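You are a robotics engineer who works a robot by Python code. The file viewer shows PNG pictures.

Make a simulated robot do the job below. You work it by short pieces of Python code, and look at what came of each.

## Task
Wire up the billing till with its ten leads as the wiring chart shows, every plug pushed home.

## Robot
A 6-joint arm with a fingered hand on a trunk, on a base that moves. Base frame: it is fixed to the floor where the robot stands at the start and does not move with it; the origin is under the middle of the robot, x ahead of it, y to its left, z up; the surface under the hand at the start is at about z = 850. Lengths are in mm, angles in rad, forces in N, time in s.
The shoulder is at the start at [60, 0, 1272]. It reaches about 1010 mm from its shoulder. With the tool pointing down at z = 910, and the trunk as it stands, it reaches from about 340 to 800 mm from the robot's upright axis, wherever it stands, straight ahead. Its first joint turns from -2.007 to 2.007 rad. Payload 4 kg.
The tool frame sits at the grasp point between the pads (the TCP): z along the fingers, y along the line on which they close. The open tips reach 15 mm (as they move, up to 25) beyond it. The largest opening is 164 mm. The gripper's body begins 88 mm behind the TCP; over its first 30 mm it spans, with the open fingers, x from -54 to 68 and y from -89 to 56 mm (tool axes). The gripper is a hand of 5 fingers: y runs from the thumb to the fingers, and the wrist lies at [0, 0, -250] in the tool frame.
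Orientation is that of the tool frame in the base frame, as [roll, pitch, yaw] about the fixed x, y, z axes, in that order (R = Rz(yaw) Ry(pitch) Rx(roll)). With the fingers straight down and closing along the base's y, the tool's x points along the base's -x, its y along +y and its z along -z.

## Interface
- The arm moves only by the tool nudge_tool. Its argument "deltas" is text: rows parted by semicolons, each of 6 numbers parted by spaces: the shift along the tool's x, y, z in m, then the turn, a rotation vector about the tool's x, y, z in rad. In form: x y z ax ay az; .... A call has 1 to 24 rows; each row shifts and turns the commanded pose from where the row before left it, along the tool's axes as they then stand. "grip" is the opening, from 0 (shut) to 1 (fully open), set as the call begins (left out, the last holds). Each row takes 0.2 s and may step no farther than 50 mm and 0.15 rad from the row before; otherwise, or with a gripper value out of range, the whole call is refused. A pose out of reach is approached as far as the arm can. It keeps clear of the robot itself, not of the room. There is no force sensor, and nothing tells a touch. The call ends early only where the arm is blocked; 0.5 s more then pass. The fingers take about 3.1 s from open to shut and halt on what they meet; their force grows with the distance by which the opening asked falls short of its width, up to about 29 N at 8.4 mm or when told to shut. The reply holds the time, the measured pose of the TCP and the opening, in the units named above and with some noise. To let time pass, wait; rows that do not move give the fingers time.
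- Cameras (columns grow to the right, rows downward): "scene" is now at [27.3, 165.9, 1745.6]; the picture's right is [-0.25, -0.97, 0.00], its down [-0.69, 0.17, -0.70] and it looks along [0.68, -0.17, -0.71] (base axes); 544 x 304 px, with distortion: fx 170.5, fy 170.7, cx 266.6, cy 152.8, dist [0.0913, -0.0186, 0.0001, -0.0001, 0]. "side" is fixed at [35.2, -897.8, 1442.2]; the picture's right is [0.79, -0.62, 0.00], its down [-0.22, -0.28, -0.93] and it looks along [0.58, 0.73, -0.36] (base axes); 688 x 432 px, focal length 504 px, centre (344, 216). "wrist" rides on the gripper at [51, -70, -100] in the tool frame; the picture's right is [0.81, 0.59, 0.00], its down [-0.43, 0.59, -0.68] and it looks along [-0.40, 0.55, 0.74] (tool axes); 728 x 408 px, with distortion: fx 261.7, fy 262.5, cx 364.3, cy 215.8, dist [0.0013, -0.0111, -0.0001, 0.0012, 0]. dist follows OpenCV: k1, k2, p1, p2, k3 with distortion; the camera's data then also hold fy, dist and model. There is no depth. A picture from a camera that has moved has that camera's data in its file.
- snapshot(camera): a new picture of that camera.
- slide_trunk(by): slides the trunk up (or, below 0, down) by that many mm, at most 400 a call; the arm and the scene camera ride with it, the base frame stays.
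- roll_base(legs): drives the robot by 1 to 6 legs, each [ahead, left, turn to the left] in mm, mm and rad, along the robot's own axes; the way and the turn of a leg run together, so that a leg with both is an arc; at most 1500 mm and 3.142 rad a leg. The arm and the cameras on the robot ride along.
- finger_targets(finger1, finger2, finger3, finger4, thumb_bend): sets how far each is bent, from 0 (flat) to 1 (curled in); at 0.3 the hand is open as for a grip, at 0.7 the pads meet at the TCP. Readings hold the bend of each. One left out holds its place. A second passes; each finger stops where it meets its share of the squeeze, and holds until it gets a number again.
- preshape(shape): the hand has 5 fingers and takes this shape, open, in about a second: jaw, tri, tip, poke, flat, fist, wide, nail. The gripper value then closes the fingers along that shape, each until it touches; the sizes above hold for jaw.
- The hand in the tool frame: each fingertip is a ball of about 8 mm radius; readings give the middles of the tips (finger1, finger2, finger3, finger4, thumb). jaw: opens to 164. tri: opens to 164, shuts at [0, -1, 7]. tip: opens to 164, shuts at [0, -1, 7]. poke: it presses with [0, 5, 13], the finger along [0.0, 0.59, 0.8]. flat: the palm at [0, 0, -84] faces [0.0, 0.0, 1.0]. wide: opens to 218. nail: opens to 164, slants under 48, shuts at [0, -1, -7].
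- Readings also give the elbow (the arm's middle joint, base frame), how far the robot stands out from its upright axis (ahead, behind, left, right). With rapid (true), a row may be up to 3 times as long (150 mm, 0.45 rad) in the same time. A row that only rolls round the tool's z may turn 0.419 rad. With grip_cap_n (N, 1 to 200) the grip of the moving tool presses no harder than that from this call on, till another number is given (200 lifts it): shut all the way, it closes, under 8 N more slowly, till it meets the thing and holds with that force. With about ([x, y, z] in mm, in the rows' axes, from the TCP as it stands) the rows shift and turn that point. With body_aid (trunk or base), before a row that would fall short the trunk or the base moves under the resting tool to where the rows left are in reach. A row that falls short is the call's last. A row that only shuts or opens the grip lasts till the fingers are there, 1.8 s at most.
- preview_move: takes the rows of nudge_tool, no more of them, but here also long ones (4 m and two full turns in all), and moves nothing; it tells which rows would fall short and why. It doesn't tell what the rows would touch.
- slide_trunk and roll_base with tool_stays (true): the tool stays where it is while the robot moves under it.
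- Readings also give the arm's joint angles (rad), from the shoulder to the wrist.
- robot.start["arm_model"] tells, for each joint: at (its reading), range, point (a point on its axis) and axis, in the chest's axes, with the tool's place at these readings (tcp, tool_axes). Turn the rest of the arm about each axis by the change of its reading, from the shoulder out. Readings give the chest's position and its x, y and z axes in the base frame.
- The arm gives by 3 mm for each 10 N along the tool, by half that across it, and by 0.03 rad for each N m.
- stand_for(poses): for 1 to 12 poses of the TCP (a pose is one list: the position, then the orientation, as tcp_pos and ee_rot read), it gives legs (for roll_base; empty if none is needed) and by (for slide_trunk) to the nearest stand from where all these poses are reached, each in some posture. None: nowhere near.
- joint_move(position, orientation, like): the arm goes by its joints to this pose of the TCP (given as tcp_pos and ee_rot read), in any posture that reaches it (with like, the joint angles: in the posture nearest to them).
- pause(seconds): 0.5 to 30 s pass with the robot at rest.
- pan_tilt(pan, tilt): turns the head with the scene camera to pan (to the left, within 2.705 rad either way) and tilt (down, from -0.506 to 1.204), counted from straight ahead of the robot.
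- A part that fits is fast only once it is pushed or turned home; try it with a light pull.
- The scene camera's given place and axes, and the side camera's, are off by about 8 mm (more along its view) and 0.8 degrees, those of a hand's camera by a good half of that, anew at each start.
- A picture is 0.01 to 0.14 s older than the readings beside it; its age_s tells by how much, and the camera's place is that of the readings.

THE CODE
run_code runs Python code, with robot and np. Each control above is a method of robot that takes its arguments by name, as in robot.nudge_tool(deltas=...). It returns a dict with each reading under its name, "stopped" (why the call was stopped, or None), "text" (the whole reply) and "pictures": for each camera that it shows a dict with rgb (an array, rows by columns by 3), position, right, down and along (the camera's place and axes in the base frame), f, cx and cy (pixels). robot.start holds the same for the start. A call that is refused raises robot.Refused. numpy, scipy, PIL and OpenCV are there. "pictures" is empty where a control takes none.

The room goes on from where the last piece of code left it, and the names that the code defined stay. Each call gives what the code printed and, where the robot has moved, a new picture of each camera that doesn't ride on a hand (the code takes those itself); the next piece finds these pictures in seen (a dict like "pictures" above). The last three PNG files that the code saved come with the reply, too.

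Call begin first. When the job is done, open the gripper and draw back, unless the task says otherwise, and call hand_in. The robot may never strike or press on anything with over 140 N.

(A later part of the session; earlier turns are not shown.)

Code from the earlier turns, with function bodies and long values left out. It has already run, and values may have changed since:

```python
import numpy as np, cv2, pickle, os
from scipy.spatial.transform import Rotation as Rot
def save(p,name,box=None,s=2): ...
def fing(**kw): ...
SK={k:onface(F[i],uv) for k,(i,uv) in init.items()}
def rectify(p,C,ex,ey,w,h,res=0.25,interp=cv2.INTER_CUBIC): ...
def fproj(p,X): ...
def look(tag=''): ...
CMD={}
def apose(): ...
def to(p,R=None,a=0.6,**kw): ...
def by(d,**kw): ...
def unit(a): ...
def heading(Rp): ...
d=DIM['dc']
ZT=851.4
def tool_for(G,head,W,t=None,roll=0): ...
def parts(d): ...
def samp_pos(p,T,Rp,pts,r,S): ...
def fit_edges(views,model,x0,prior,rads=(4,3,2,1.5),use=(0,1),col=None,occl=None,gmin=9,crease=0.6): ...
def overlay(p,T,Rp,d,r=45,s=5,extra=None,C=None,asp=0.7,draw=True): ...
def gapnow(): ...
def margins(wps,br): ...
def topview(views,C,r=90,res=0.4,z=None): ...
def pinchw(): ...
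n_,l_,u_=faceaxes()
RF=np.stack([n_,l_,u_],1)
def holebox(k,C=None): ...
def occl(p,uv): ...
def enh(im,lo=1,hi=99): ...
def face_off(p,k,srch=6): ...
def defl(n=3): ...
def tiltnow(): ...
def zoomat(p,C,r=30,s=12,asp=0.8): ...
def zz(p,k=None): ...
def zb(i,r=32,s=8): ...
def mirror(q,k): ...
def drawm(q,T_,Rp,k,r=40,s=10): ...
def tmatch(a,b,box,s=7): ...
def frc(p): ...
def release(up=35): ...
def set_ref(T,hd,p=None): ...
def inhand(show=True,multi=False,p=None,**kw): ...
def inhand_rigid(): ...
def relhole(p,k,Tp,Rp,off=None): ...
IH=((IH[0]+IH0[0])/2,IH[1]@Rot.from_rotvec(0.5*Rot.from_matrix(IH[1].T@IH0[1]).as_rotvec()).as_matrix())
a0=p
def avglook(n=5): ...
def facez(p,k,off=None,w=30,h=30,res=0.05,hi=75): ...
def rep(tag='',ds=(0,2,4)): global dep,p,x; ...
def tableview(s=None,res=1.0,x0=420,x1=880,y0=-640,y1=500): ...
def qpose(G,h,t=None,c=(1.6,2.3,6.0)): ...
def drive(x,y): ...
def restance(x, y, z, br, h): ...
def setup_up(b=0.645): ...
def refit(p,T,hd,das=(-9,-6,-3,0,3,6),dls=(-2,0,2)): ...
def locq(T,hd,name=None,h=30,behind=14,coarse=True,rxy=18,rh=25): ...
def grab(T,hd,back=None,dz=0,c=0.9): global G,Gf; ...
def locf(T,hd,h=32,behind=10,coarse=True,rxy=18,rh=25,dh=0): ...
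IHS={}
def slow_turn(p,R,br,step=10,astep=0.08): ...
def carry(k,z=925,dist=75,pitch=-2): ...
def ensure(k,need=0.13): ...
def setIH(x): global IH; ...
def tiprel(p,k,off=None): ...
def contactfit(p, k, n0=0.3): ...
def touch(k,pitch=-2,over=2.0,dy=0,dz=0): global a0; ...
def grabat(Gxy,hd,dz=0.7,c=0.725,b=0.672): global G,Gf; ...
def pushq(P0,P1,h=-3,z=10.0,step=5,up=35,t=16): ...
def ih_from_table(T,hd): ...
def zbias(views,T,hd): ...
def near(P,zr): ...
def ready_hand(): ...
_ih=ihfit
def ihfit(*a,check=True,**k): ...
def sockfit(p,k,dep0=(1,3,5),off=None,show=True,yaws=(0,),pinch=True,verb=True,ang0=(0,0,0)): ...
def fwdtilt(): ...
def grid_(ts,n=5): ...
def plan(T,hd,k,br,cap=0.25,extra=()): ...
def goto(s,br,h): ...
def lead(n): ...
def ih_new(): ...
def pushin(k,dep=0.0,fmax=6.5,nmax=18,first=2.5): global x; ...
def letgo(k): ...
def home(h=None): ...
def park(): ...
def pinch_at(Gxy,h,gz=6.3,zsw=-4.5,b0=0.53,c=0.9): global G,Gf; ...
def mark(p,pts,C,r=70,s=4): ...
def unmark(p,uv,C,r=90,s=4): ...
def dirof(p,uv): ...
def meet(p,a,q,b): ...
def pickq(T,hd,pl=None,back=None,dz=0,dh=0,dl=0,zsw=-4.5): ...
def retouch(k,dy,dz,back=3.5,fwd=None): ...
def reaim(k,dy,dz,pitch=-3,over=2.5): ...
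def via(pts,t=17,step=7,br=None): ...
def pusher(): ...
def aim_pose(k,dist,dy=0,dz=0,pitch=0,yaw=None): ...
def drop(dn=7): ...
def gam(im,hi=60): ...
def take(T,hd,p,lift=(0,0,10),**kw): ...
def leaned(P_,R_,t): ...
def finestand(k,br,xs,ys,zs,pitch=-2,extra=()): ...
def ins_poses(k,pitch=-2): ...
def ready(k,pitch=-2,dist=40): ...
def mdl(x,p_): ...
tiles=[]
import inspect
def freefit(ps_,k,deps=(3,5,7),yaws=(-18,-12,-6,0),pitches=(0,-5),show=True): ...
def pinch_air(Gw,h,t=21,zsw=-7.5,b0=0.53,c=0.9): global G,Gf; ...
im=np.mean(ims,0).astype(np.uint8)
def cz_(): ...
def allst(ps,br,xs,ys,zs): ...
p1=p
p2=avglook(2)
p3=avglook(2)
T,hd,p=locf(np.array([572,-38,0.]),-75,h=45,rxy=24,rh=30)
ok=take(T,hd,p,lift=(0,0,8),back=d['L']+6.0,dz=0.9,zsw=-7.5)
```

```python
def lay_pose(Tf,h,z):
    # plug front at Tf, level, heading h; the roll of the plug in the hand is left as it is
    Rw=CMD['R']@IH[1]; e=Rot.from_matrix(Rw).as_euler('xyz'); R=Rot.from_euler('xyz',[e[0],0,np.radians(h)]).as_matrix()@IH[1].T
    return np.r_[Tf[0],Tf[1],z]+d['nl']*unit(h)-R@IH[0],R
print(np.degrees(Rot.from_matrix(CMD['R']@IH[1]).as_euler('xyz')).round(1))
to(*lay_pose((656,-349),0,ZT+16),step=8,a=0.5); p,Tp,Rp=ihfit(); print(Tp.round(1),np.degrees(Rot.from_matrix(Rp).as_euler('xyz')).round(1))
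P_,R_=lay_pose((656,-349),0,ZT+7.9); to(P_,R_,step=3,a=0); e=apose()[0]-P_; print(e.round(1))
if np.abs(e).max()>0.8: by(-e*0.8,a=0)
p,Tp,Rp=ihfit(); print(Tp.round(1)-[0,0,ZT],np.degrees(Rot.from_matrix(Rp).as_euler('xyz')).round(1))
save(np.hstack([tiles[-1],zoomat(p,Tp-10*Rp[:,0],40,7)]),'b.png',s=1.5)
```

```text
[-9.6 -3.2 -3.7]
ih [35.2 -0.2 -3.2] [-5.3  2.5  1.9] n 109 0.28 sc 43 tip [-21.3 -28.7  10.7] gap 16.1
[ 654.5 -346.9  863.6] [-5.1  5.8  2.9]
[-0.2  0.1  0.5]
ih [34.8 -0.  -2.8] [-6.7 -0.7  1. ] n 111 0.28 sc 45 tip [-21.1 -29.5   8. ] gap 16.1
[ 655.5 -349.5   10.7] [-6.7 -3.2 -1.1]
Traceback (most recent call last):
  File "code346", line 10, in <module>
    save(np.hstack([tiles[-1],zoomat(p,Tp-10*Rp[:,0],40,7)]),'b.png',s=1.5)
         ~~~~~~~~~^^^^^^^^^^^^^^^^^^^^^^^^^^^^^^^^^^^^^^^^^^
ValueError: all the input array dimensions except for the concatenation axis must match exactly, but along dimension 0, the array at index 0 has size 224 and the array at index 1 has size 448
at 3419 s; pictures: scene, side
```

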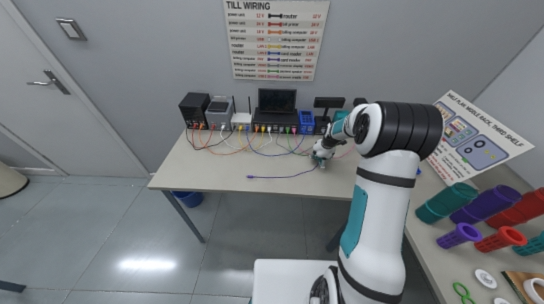

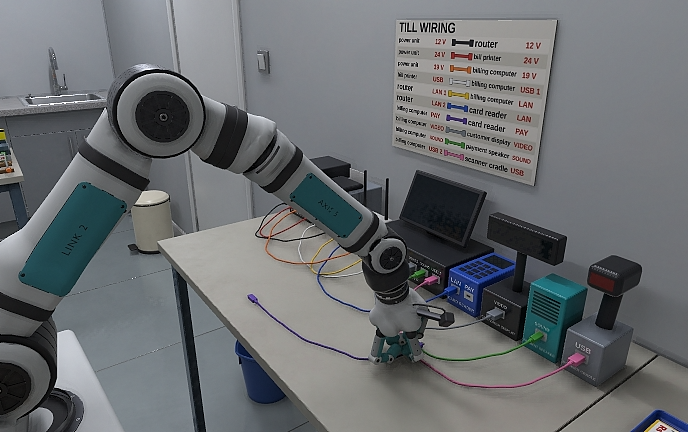

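```python
z0=zoomat(p,Tp-10*Rp[:,0],45,7); print((pinchw()-[0,0,ZT]).round(1))
by([0,0,-1.0],step=1,a=0); fing(finger1=0.6,finger3=0.6)
p=look(); z1=zoomat(p,Tp-10*Rp[:,0],45,7)
by([-6,0,40],step=8,a=0.5); p=look(); z2=zoomat(p,Tp-10*Rp[:,0],45,7)
save(np.hstack([z0,z1,z2]),'b.png',s=0.85)
```

```text
[ 620.6 -348.4   11.6]
at 3422 s; pictures: scene, side, b.png
```

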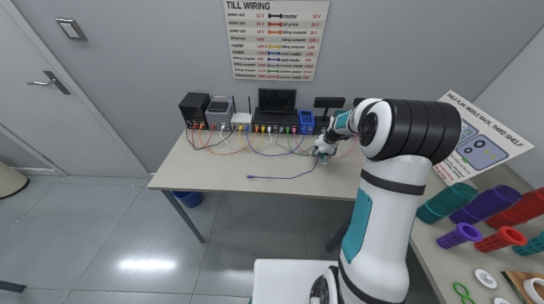

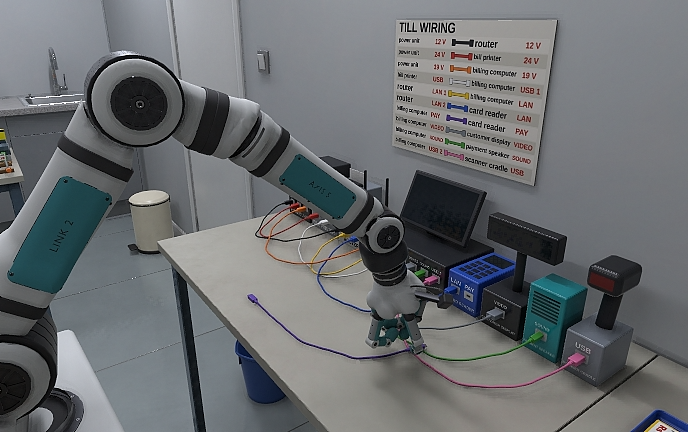

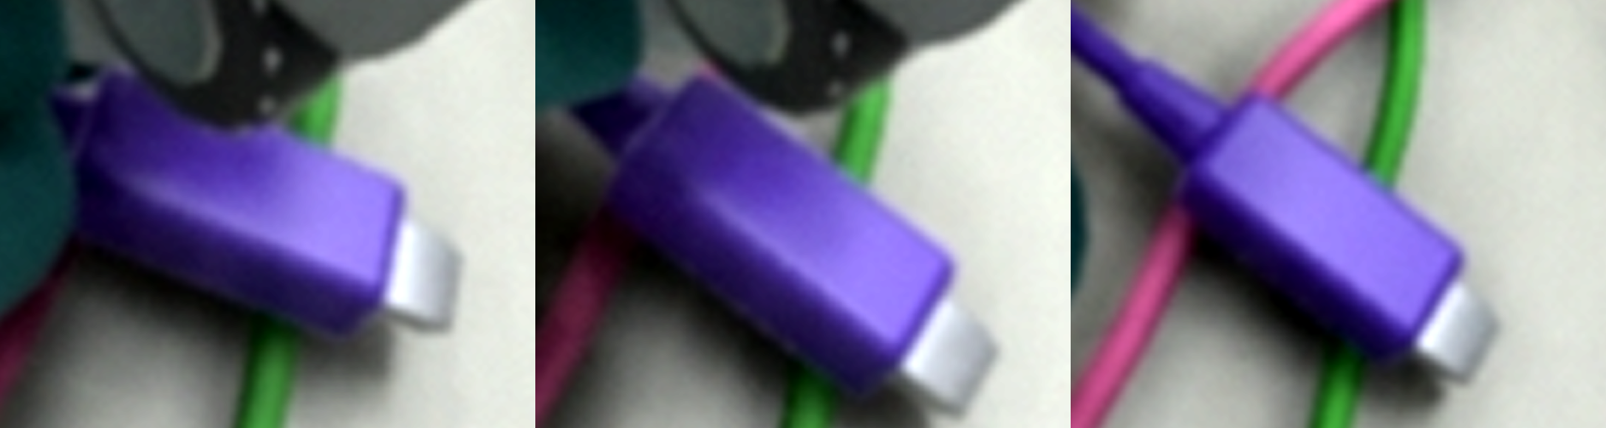

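```python
by([0,0,15],step=8,a=0.5); ready_hand()
def restfit(ps_,T,hd,z=7.35,show=True):
    def model(x,p_): return np.array([x[0],x[1],ZT+x[2]]),Rot.from_euler('xyz',x[3:]).as_matrix(),d
    x0=np.array([T[0],T[1],z,0,0,np.radians(hd)]); sig=np.array([10,10,1.5,.08,.1,.3]); out=[]
    for da in (-4,0,4):
        for dl in (-4,0,4):
            for dh in (-7,0,7):
                s0=x0.copy(); s0[:2]+=(da*unit(hd)+dl*unit(hd+90))[:2]; s0[5]+=np.radians(dh)
                x,inf=fit_edges(ps_,model,s0,lambda x:(x-x0)/sig,rads=(3,2,1.5),occl=occl,use=(0,1))
                Tq,Rq,_=model(x,None)
                sc=sum((w*np.exp(-(((samp_pos(pp if isinstance(pp,dict) else ps_[pp],Tq,Rq,*parts(d)[k_],S)-m)*S[:,3:5]).sum(1)/.6)**2)).sum() for pp,k_,S,m,w in inf['M'])
                out.append((sc,x))
    out.sort(key=lambda a:-a[0])
    for sc,x in out[:3]: print(round(sc,1),x[:3].round(1),np.degrees(x[3:]).round(1))
    Tq,Rq,_=model(out[0][1],None)
    if show: save(np.hstack([overlay(p_,Tq,Rq,d,r=40,s=8,C=Tq-10*Rq[:,0]) for p_ in ps_]),'b.png',s=1)
    return Tq,Rq
Tg=np.array([657,-355,0.]); hg=-14
to(*tool_for(np.r_[Tg[:2],ZT+62]-42*unit(hg),hg+25,7),step=12,a=0.7); pa_=avglook(2)
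to(*tool_for(np.r_[Tg[:2],ZT+40]-46*unit(hg),hg,7),step=12,a=0.7); pb_=avglook(2)
Tq,Rq=restfit([pa_,pb_],Tg,hg)
save(topview([pa_,pb_],(635,-350),r=60,res=0.2,z=ZT+2),'a.png',s=1)
```

```text
f4 (-14.3, 0.3, -18.7) [0.75, 0.76, 0.75, 0.86, 1.0]
128.6 [ 657.9 -353.3    6.6] [ -7.4  -0.6 -17.3]
127.0 [ 657.8 -353.3    6.7] [ -7.3  -0.4 -17.3]
126.3 [ 657.9 -353.3    6.7] [ -7.3  -0.5 -17.2]
at 3437 s; pictures: scene, side, b.png, a.png
```

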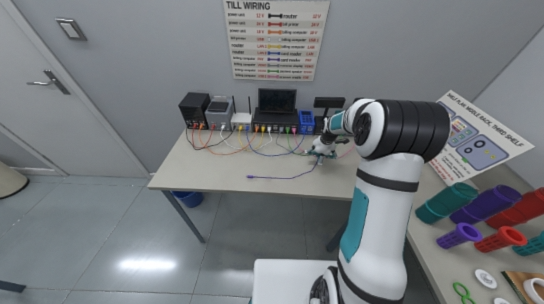

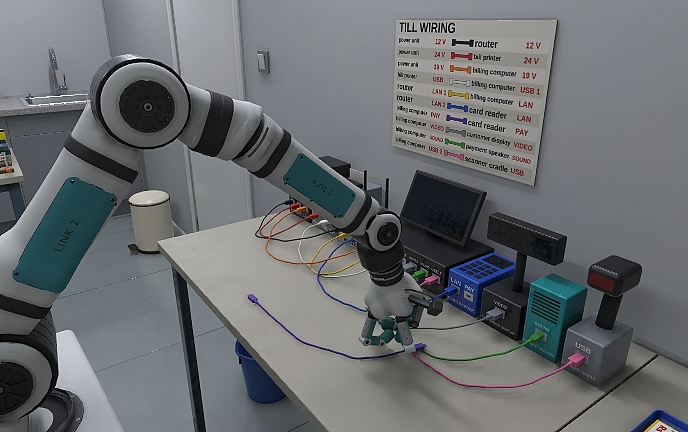

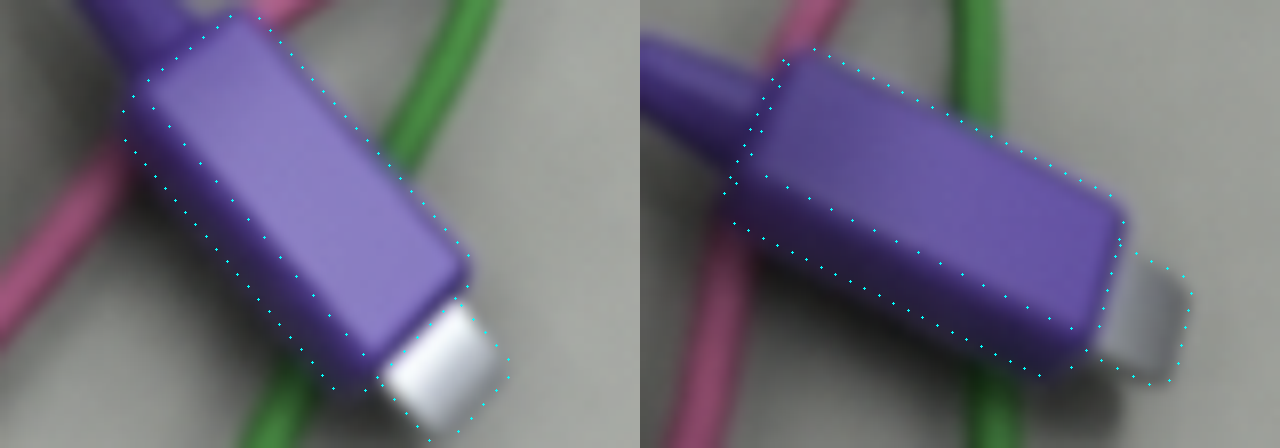

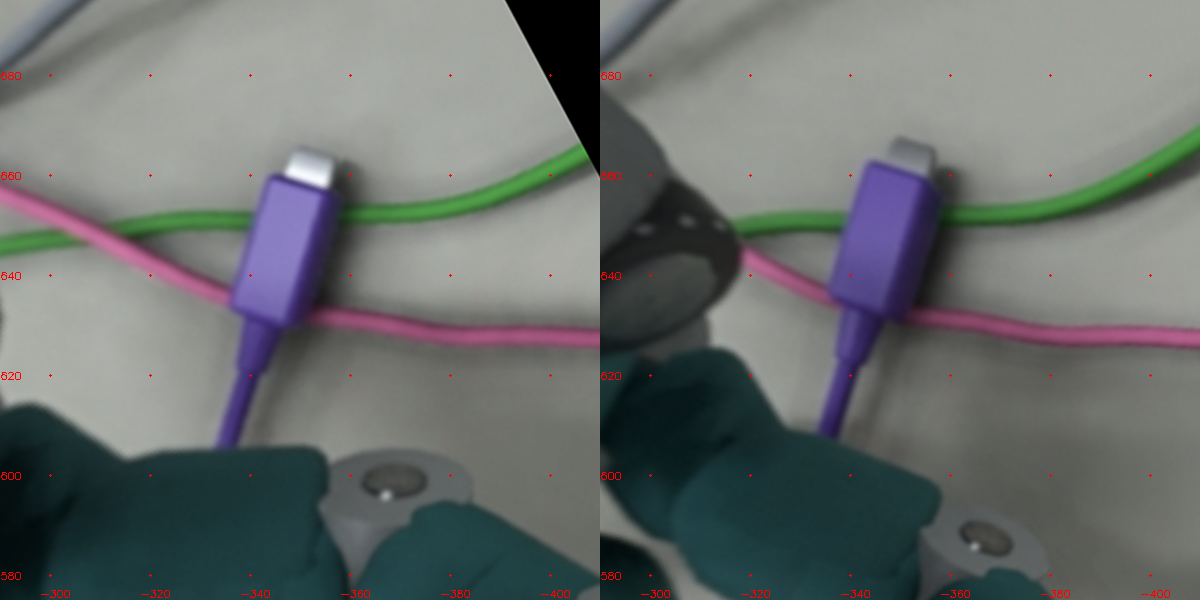

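```python
ok=take(Tq,heading(Rq),pb_,lift=(0,0,12),back=d['L']+6.3,dz=0.9,zsw=-7.5); print(ok)
p=look(); save(np.hstack([cv2.resize(tiles[-1],(640,448)),cv2.resize(p['rgb'],(800,448))]),'b.png',s=1)
```

```text
ez -0.3 start [[-5.6, -23.8, 1.6], [-5.7, 26.1, -0.6]] shut [[0.8, -8.8, -0.8], [0.3, 7.6, 0.6]] r,z (9.4, -5.2) (7.4, -6.7) gap 16.4 ez -1.3
ih [35.2  1.8 -1.9] [ 7.7 -1.9  0.4] n 88 0.22 sc 58 tip [-23.7 -30.5   5.7] gap 16.6
True
at 3443 s; pictures: scene, side, b.png
```

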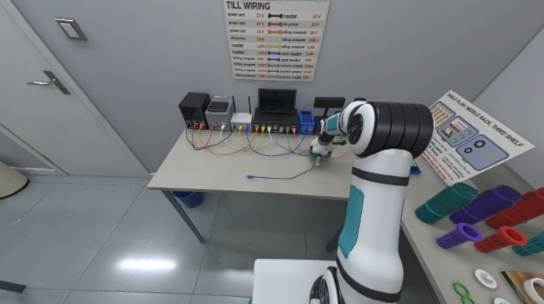

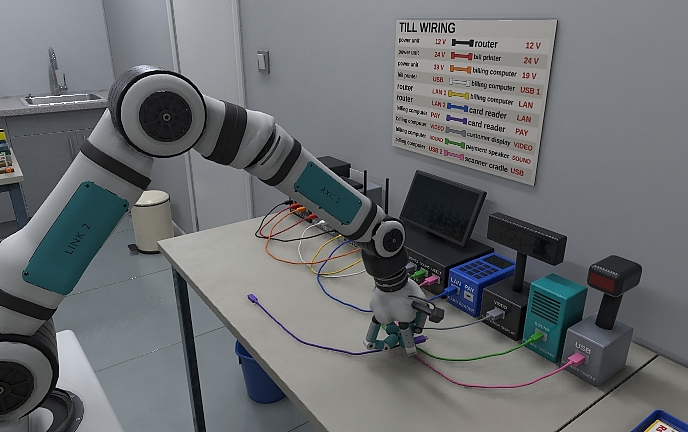

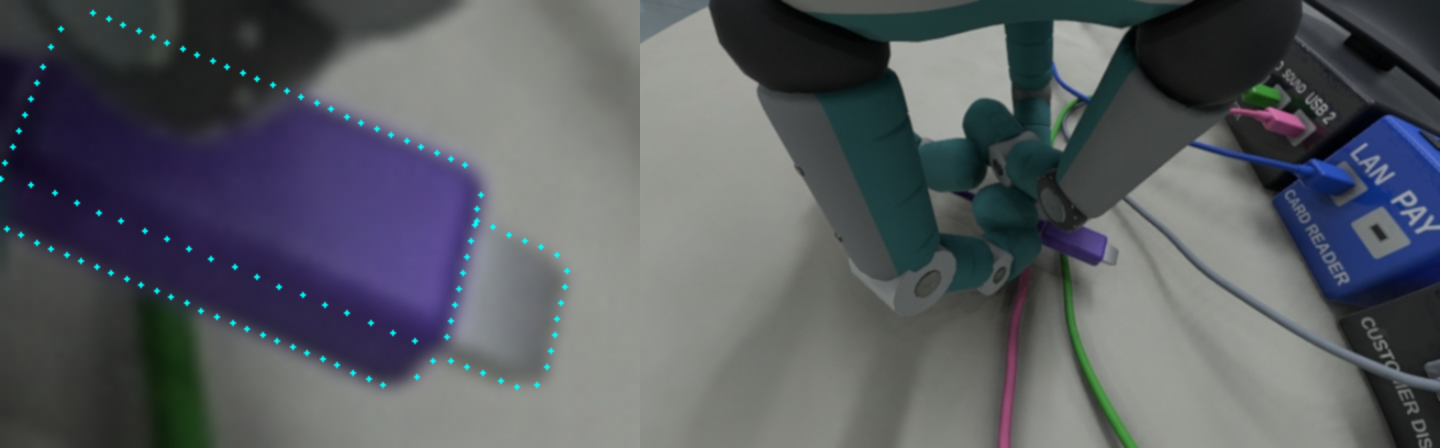

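```python
pp=avglook(3); tiles.clear()
for r0 in (-0.2,-0.1,0,0.1):
    IHS['sc']=0; _,Tp,Rp=_ih(p=pp,pr=[35,0.0,-1.5,r0,0,0],new=True)
save(np.vstack([np.hstack([cv2.resize(t,None,fx=2,fy=2) for t in tiles[:2]]),np.hstack([cv2.resize(t,None,fx=2,fy=2) for t in tiles[2:4]])]),'b.png',s=1)
```

```text
ih [34.3  0.8  0.2] [-5.6 -4.1 -1.4] n 115 0.28 sc 58 tip [-21.6 -31.9   2.3] gap 16.6
ih [34.3  0.8  0.2] [-4.9 -3.8 -1.1] n 118 0.28 sc 56 tip [-21.7 -31.8   2.5] gap 16.6
ih [35.   1.3 -0.7] [ 5.9 -1.4  0.5] n 88 0.21 sc 60 tip [-23.1 -30.8   4.9] gap 16.6
ih [35.   1.3 -0.8] [ 8.3 -0.9  0.8] n 90 0.2 sc 63 tip [-23.3 -30.7   5.3] gap 16.6
at 3443 s; pictures: b.png
```

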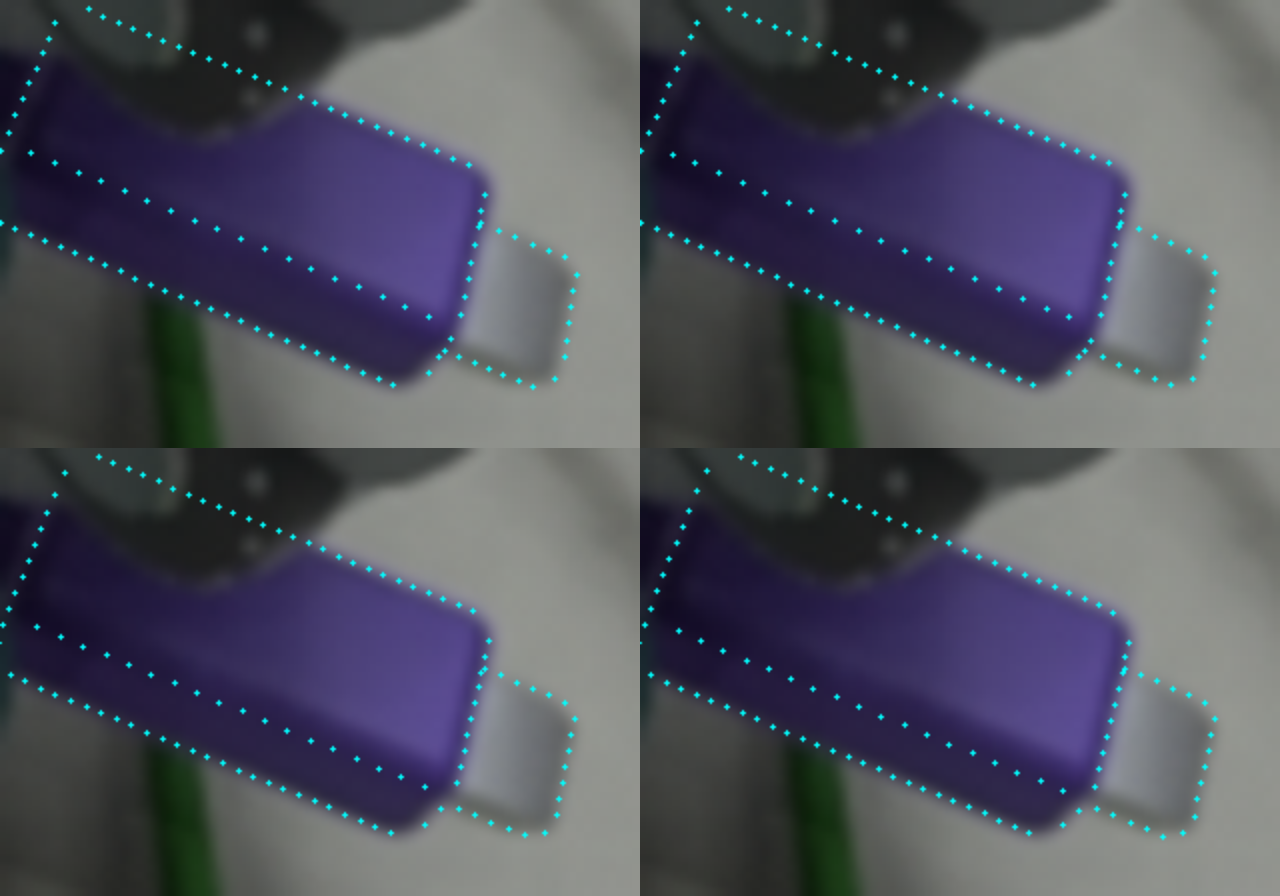

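```python
IHS['sc']=0; _ih(p=pp,pr=[34.5,0.3,-0.6,-0.09,-0.02,0],new=True); IHS['sc']=IHS['last']; tiles.clear()
K='crdPAY'; YAW=0; ROLL=0
print(margins(ins_poses(K),1))
via([(650,-345,905,-14),(705,-328,920,-6)],step=8,br=1); ihfit()
p=ready(K); p=touch(K,over=1.5); x=sockfit(p,K,dep0=(0.5,2,3.5))
```

```text
ih [34.2  0.6  0.4] [-6.6 -7.2 -3.6] n 106 0.22 sc 63 tip [-20.3 -33.2  -0.2] gap 16.6
[0.24, 0.25, 0.1, 0.16]
via ok, gap 16.6
ih [34.2  0.5  0.6] [-5.2 -4.1 -1.6] n 114 0.28 sc 66 tip [-21.3 -32.1   1.7] gap 16.6
ih [34.2  0.5  0.6] [-5.1 -4.2 -1.7] n 115 0.28 sc 65 tip [-21.3 -32.2   1.7] gap 16.6
margins [0.3, 0.18, 0.25] fwd tilt 13.8
ih [34.5  0.9  0.1] [-2.1 -3.7 -1.5] n 87 0.22 sc 62 tip [-21.7 -31.9   2.6] gap 15.6
hole [ 0.    2.39 -2.21] 0.98
ih [34.3  0.7  0.2] [-6.  -6.  -2.9] n 91 0.17 sc 62 tip [-20.8 -32.8   1. ] gap 16.1
ih [34.3  0.8 -0.1] [-6.6 -7.3 -3.5] n 87 0.17 sc 56 tip [-20.5 -33.1   0.2] gap 16.1
 at13 [-12.2   0.8  -1.6] (array([ 0.  ,  3.75, -3.  ]), 0.85)
ih [34.4  0.8  0.1] [-4.2 -4.  -1.5] n 94 0.19 sc 53 tip [-21.6 -32.1   2.4] gap 15.2
 at5 [-5.9 -0.2 -1.5] (array([ 0. ,  4.5, -2. ]), 0.77)
ih [34.6  1.   0. ] [-1.7 -3.3 -1.4] n 87 0.2 sc 53 tip [-21.8 -31.9   3. ] gap 16.3
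 at5 [-5.6  0.8 -0.9] (array([ 0. ,  2.5, -3. ]), 0.78)
ih [34.6  1.  -0. ] [-1.2 -3.  -1.1] n 91 0.2 sc 56 tip [-22.  -31.7   3.3] gap 15.9
 at5 [-5.4  1.6 -1.2] (array([ 0.  ,  4.25, -3.  ]), 0.74)
  face off [ 4.25 -3.  ] 0.74
ih [33.6  0.7  0.3] [-6.4 -7.5 -3.9] n 96 0.21 sc 51 tip [-19.9 -32.7  -0.3] gap 17.9
 touch [-0.8 -2.   1.9] on face [ 0.3  0.8 -1.2] defl [-1.6 -0.1 -1. ] fingers [-0.8 -0.3 -1.1 -2.7]
  face off [ 3.25 -2.5 ] 0.64
  dep -0.5 yz [-0.1  0. ] rpy [-0.1 -2.1  0.6] sc 44 pinch [-34.2  -0.5   0.4]
at 3455 s; pictures: scene, side, b.png
```

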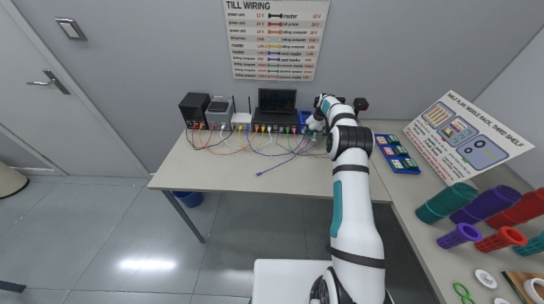

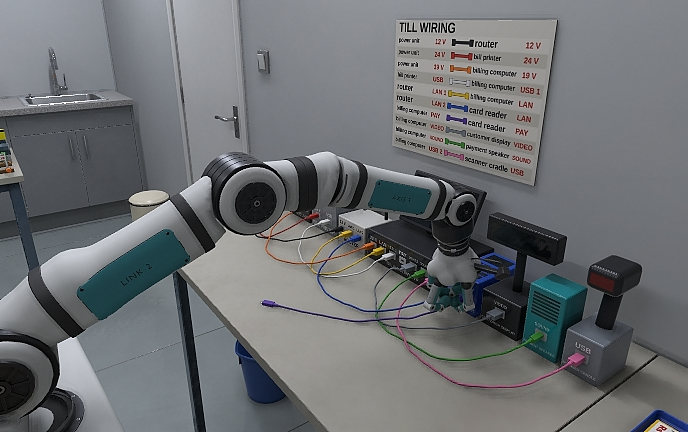

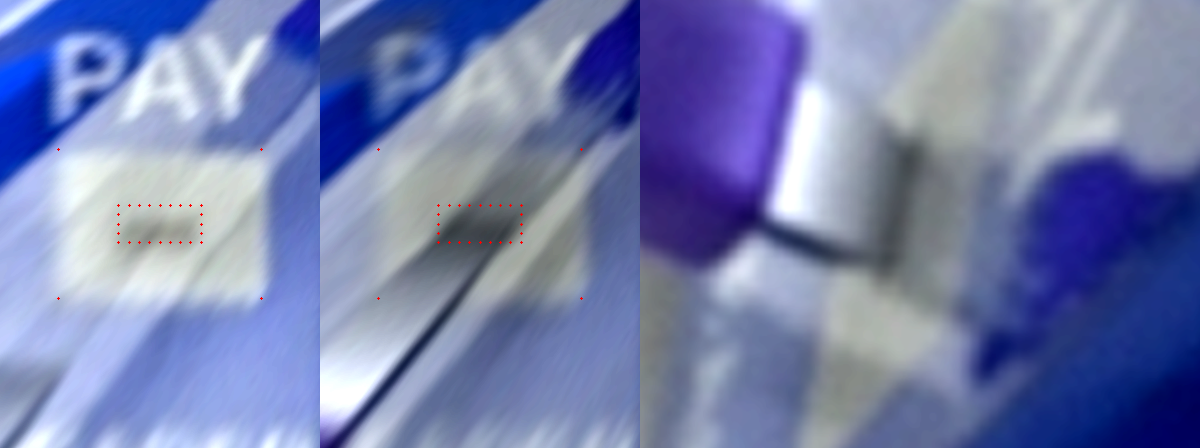

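```python
p=avglook(4); print(fwdtilt(),defl(),((p['position']-SK[K])@RF).round(1))
save(np.hstack([zoomat(p,SK[K]+RF@[0,3,-2.5],22,16),cv2.resize(enh(p['rgb'][100:330,270:520]),(612,563))]),'b.png',s=1)
```

```text
13.149674586092456 (array([-1.6, -0.1, -1. ]), array([-0.  ,  0.01, -0.1 ])) [-32.1 -81.4  91.7]
at 3455 s; pictures: b.png
```

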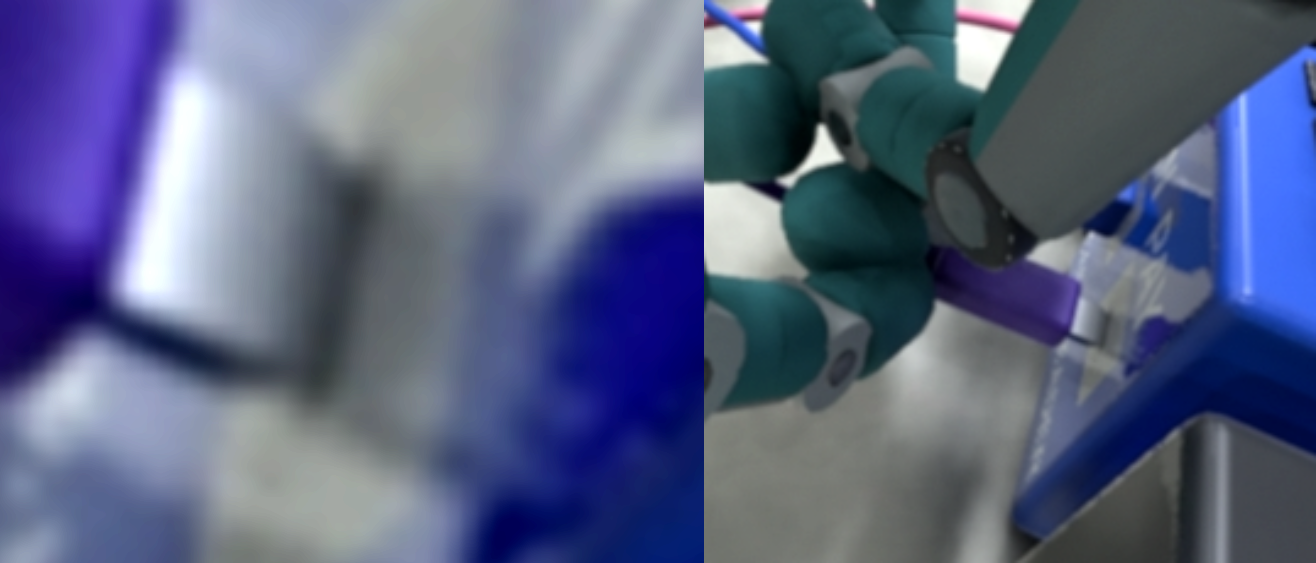

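```python
fr=[zoomat(p,SK[K]+RF@[0,3,-2.5],22,11)]
for i in range(2):
    by(1.2*n_,step=1.2,a=0); p=avglook(2); fr.append(zoomat(p,SK[K]+RF@[0,3,-2.5],22,11)); print(defl(2)[0],frc(p),round(gapnow(),1)); x=sockfit(p,K,dep0=(0,1.5,3)); print()
save(np.hstack(fr),'b.png',s=1)
```

```text
[-2.2  0.3 -1.1] [-1.4 -1.2 -1.7 -2.7] 17.9
  dep -0.4 yz [-0.1 -0. ] rpy [-0.8 -2.4  0.1] sc 45 pinch [-33.5  -0.5   0.5] 
[-3.   0.2 -1.3] [-2.1 -1.2 -1.9 -3.1] 17.3
  dep -0.4 yz [-0.2 -0.1] rpy [ 0.  -3.   0.4] sc 43 pinch [-34.1  -0.2   0.6]
at 3456 s; pictures: scene, side, b.png
```

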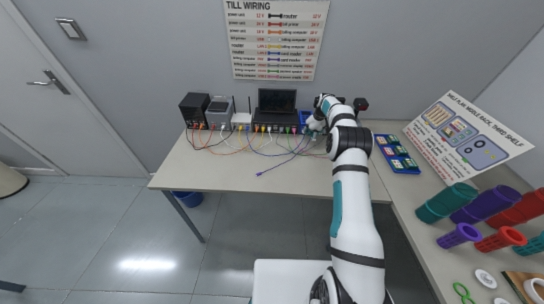

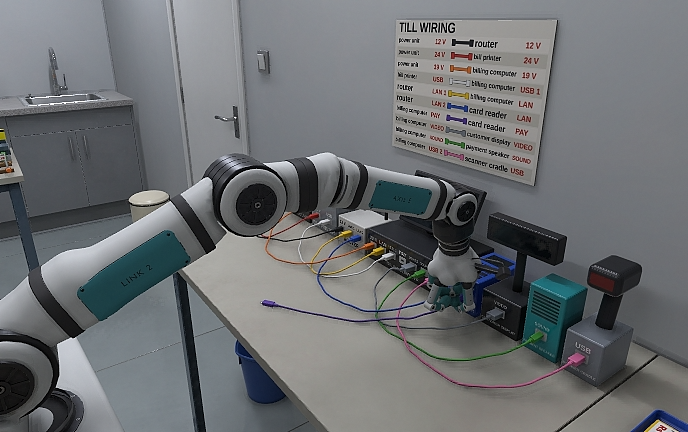

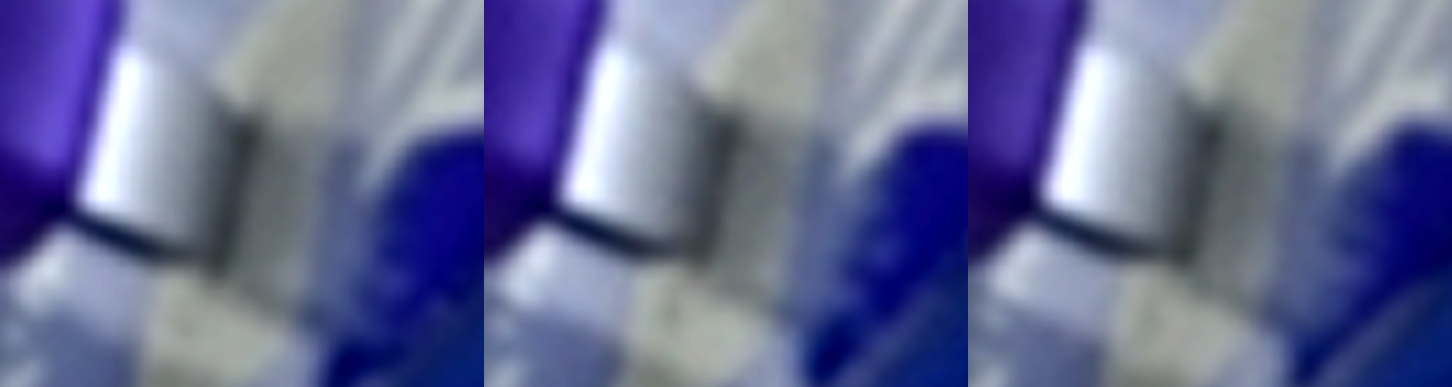

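```python
p=avglook(5)
def bigface(p,k,off,w=34,h=26,res=0.04):
    C=SK[k]+RF@np.array(off,float); im=np.ascontiguousarray(enh(rectify(p,C,-l_,-u_,w,h,res=res)[0]))
    for a in range(-16,17,2):
        for b in range(-12,13,2): cv2.circle(im,(int((w/2-a)/res),int((h/2-b)/res)),2 if (a==0 or b==0) else 1,(255,0,0),-1)
    return im
save(np.hstack([bigface(a0,K,[0,4.25,-4]),bigface(p,K,[0,3.25,-3.5])]),'b.png',s=0.9)
```

```text
at 3456 s; pictures: b.png
```

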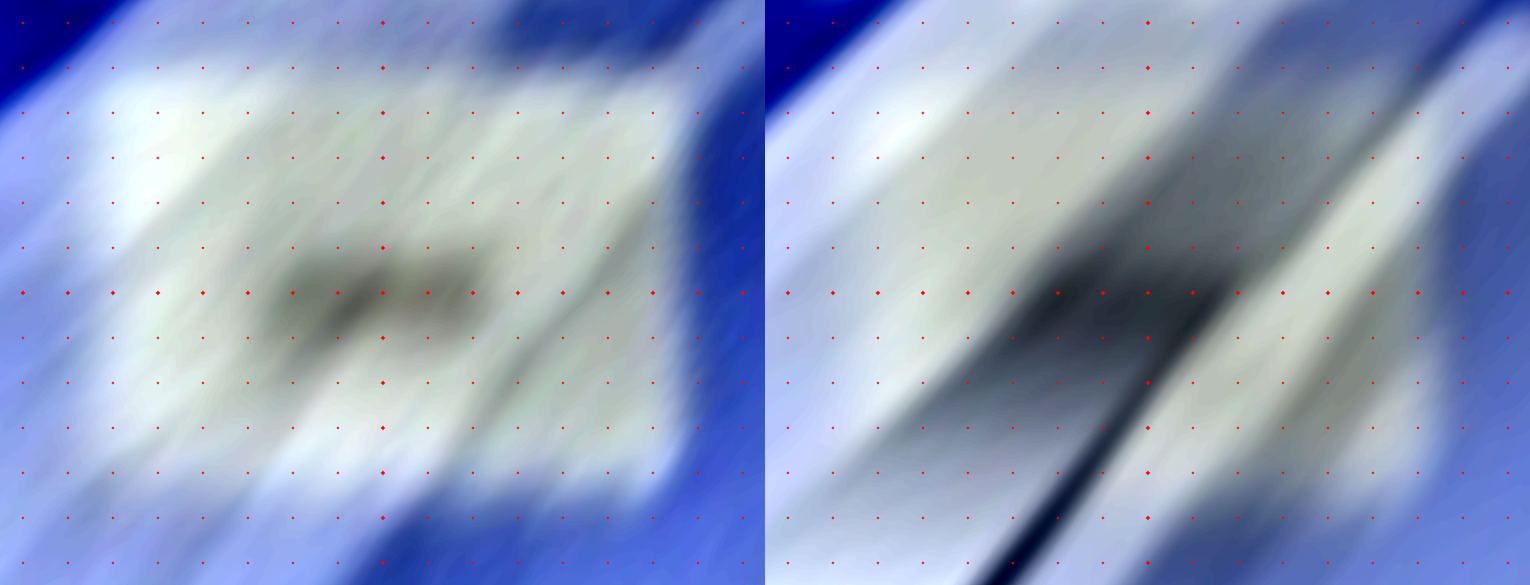

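```python
pc=p
by(-5.0*n_,step=1.7,a=0); pf=avglook(5); print(defl(2)[0])
def mirror_view(p,offs,k=K,r=34,s=10):
    _,Tp,Rp=_ih(p=p,show=False); out=[]
    ray=Tp-p['position']; ray/=np.linalg.norm(ray)
    return Tp,Rp,ray
save(np.hstack([zoomat(pc,SK[K]+RF@[0,3,-2.5],40,10),zoomat(pf,SK[K]+RF@[0,3,-2.5],40,10)]),'b.png',s=1)
print(fproj(pc,np.array([SK[K]+RF@[0,3,-2.5]])),fproj(pf,np.array([SK[K]+RF@[0,3,-2.5]])))
```

```text
[-0.1  0.8 -0.5]
[[432.467 233.439]] [[435.395 237.317]]
at 3457 s; pictures: scene, side, b.png
```

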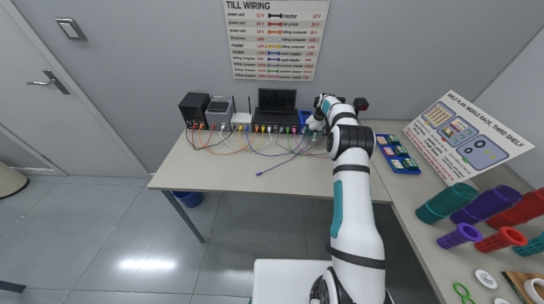

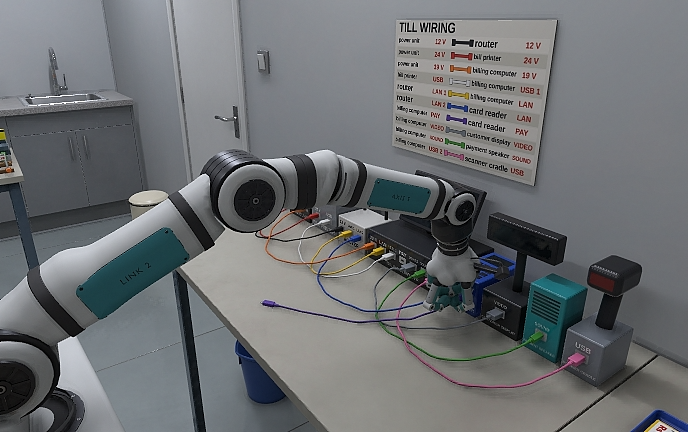

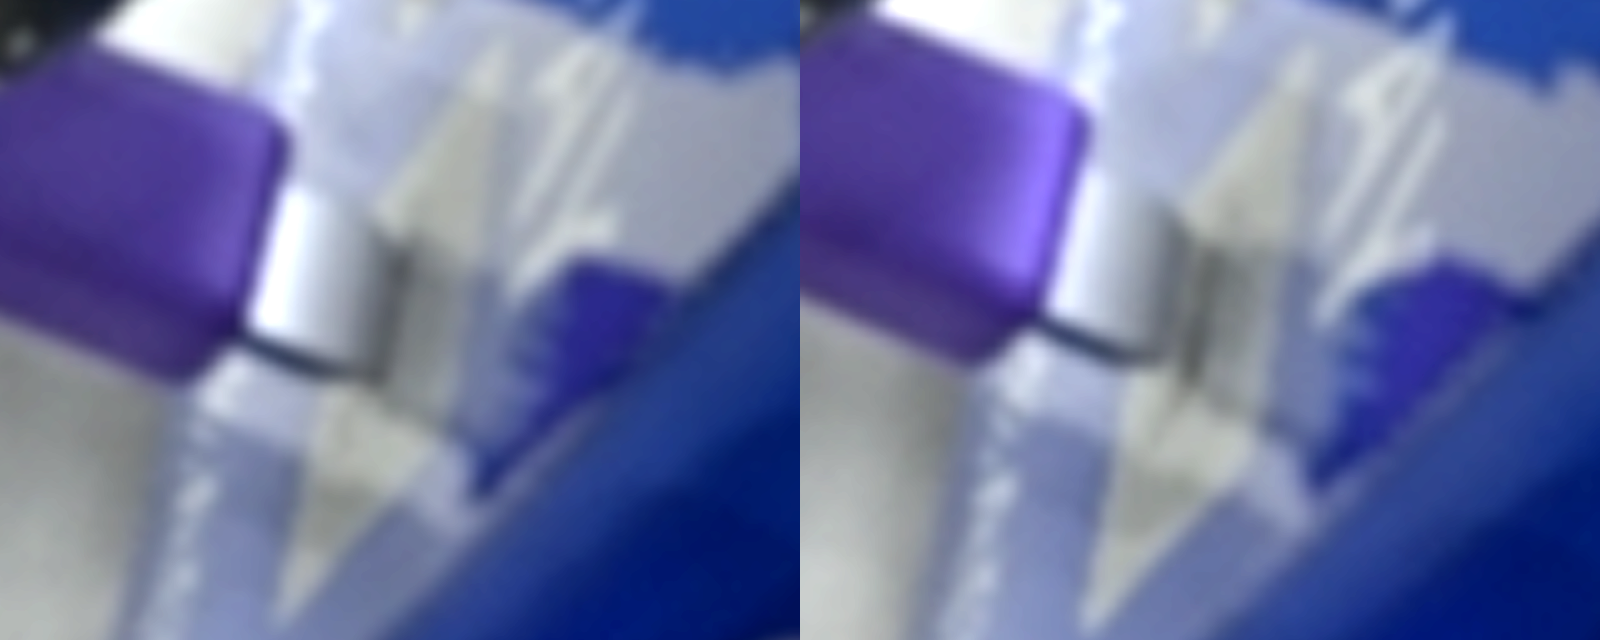

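```python
_,Tp,Rp=_ih(p=pf,show=False); o,sc=face_off(pf,K); print(o,sc,tiprel(pf,K).round(1),contactfit(pf,K).round(1))
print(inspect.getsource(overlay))
C0=SK[K]+RF@[0,3,-2.5]; im=np.ascontiguousarray(zoomat(pf,C0,30,20)); u0=fproj(pf,np.array([C0]))[0]
def dots(P,col,r=2):
    for u in fproj(pf,np.array(P)): cv2.circle(im,(int(20*(u[0]-u0[0]+30)),int(20*(u[1]-u0[1]+24))),r,col,-1)
tipc=[Tp+Rp@[d['nl'],a,b] for a in np.linspace(-1,1,9)*d['nw']/2 for b in (-d['nh']/2,d['nh']/2)]
dots(tipc,(0,255,255)); dots([Tp+Rp@[0,a,d['H']/2] for a in np.linspace(-1,1,9)*d['W']/2],(255,255,0))
dots(holebox(K,SK[K]+RF@o),(255,0,0))
save(im,'b.png',s=1)
```

```text
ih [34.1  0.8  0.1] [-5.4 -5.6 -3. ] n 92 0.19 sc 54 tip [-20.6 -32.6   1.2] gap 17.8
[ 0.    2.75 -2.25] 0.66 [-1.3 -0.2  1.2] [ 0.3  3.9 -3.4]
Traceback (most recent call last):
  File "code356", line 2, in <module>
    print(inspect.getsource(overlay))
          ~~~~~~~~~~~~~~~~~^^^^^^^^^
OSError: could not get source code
at 3457 s; pictures: none, as the robot has not moved
```

```python
C0=SK[K]+RF@[0,3,-2.5]; im=np.ascontiguousarray(zoomat(pf,C0,30,20)); u0=fproj(pf,np.array([C0]))[0]
def dots(P,col,r=2):
    for u in fproj(pf,np.array(P)): cv2.circle(im,(int(20*(u[0]-u0[0]+30)),int(20*(u[1]-u0[1]+24))),r,col,-1)
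tipc=[Tp+Rp@[d['nl'],a,b] for a in np.linspace(-1,1,9)*d['nw']/2 for b in (-d['nh']/2,d['nh']/2)]
dots(tipc,(0,255,255)); dots([Tp+Rp@[0,a,d['H']/2] for a in np.linspace(-1,1,9)*d['W']/2],(255,255,0))
dots(holebox(K,SK[K]+RF@o),(255,0,0))
save(im,'b.png',s=1); save(np.hstack([bigface(pf,K,[0,2.75,-3.25]),bigface(pc,K,[0,3.25,-3.5])]),'a.png',s=0.9)
```

```text
at 3457 s; pictures: b.png, a.png
```

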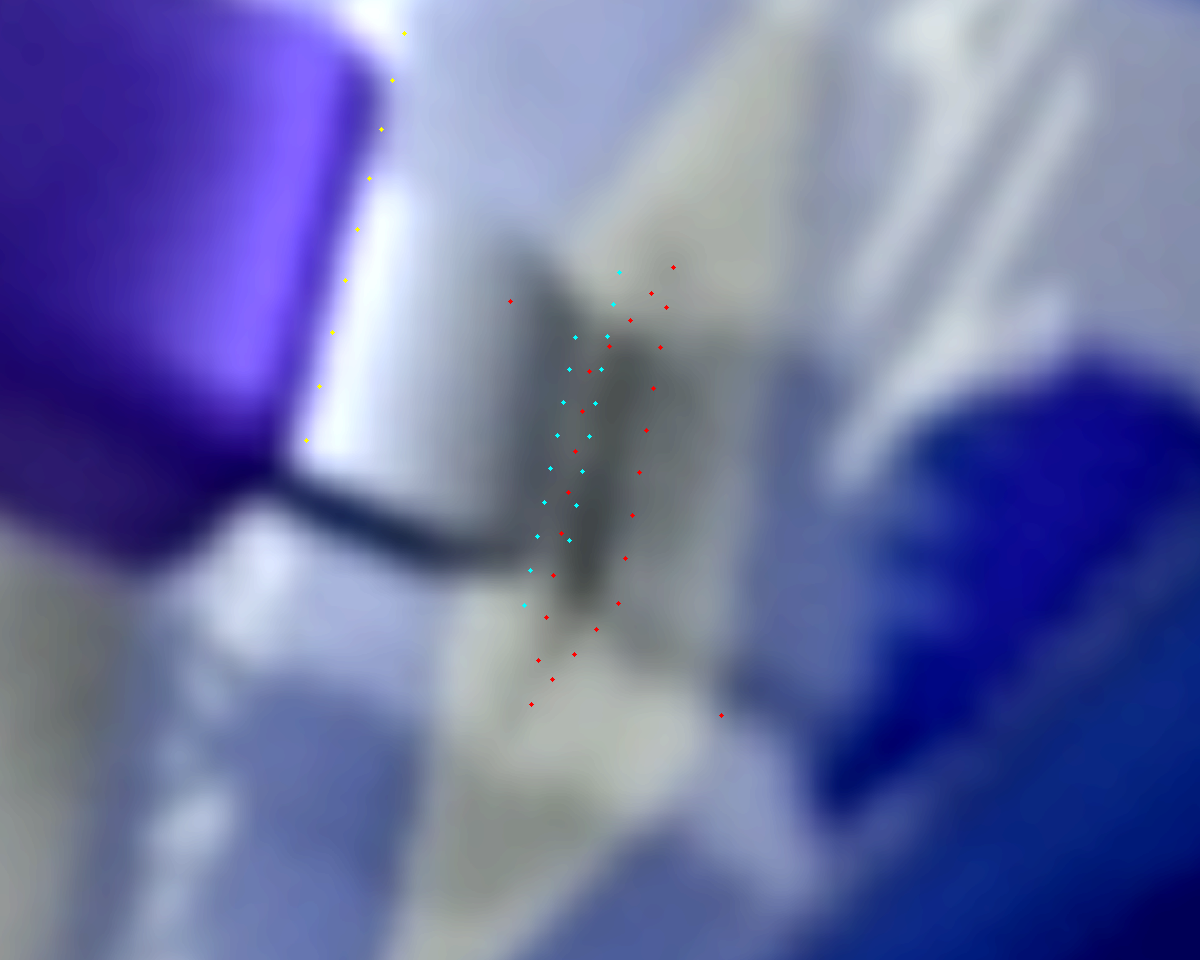

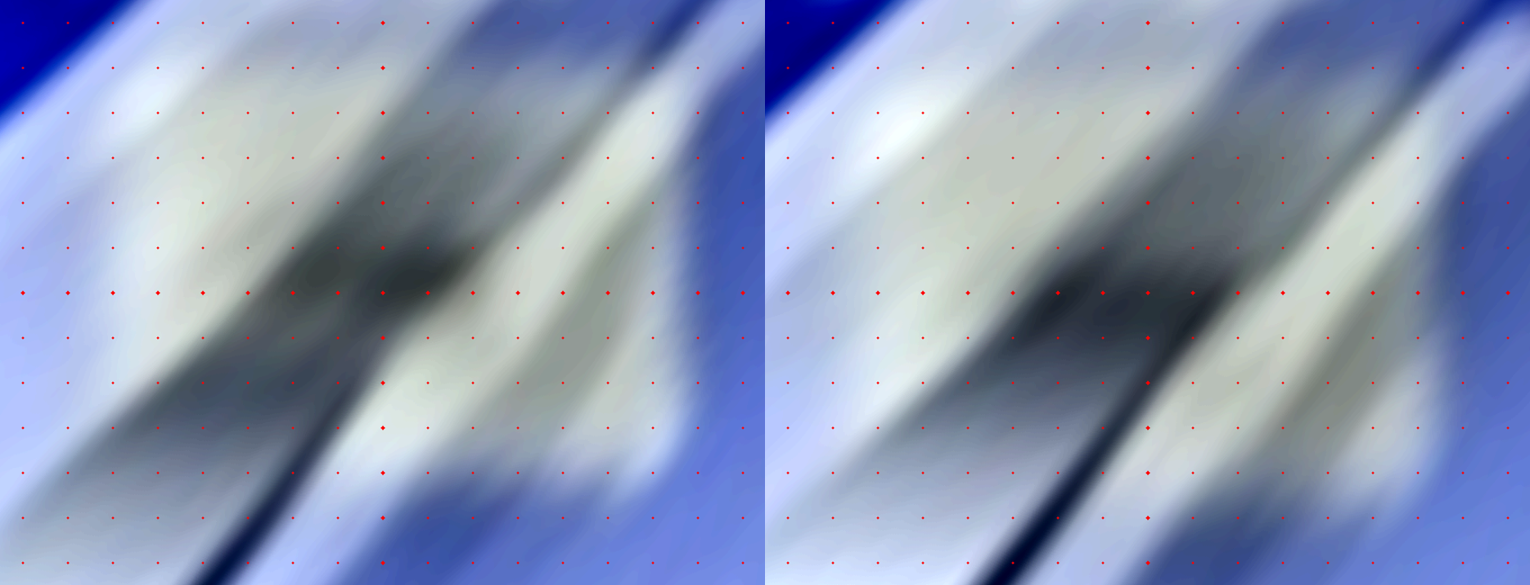

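```python
p=retouch(K,-2.2,1.8,back=2.0,fwd=4.2); x=sockfit(p,K,dep0=(0.5,2,3.5))
p=avglook(4); o,sc=face_off(p,K)
save(np.hstack([bigface(p,K,o+[0,0,-1]),cv2.resize(zoomat(p,C0,40,10),(812,650))]),'a.png',s=0.9)
```

```text
ih [34.7  1.1 -0.2] [ 2.8 -0.9  0.1] n 96 0.2 sc 59 tip [-22.6 -30.9   4.8] gap 17.8
 off [-1.9  0.5 -1.4]
  face off [ 5.   -3.75] 0.67
ih [33.7  1.  -0. ] [-2.9 -5.7 -2.2] n 87 0.19 sc 53 tip [-21.1 -31.8   1.2] gap 17.8
 touch [-0.1 -3.   2.3] on face [ 0.3 -1.9  1.1] defl [-0.6 -0.6 -1. ] fingers [-0.8 -0.2 -0.8 -2.3]
  face off [ 2.5 -2. ] 0.6
  dep 0.3 yz [-0.3 -0.1] rpy [2.1 0.1 3.6] sc 40 pinch [-34.9  -0.9   1.2]
at 3460 s; pictures: scene, side, b.png, a.png
```

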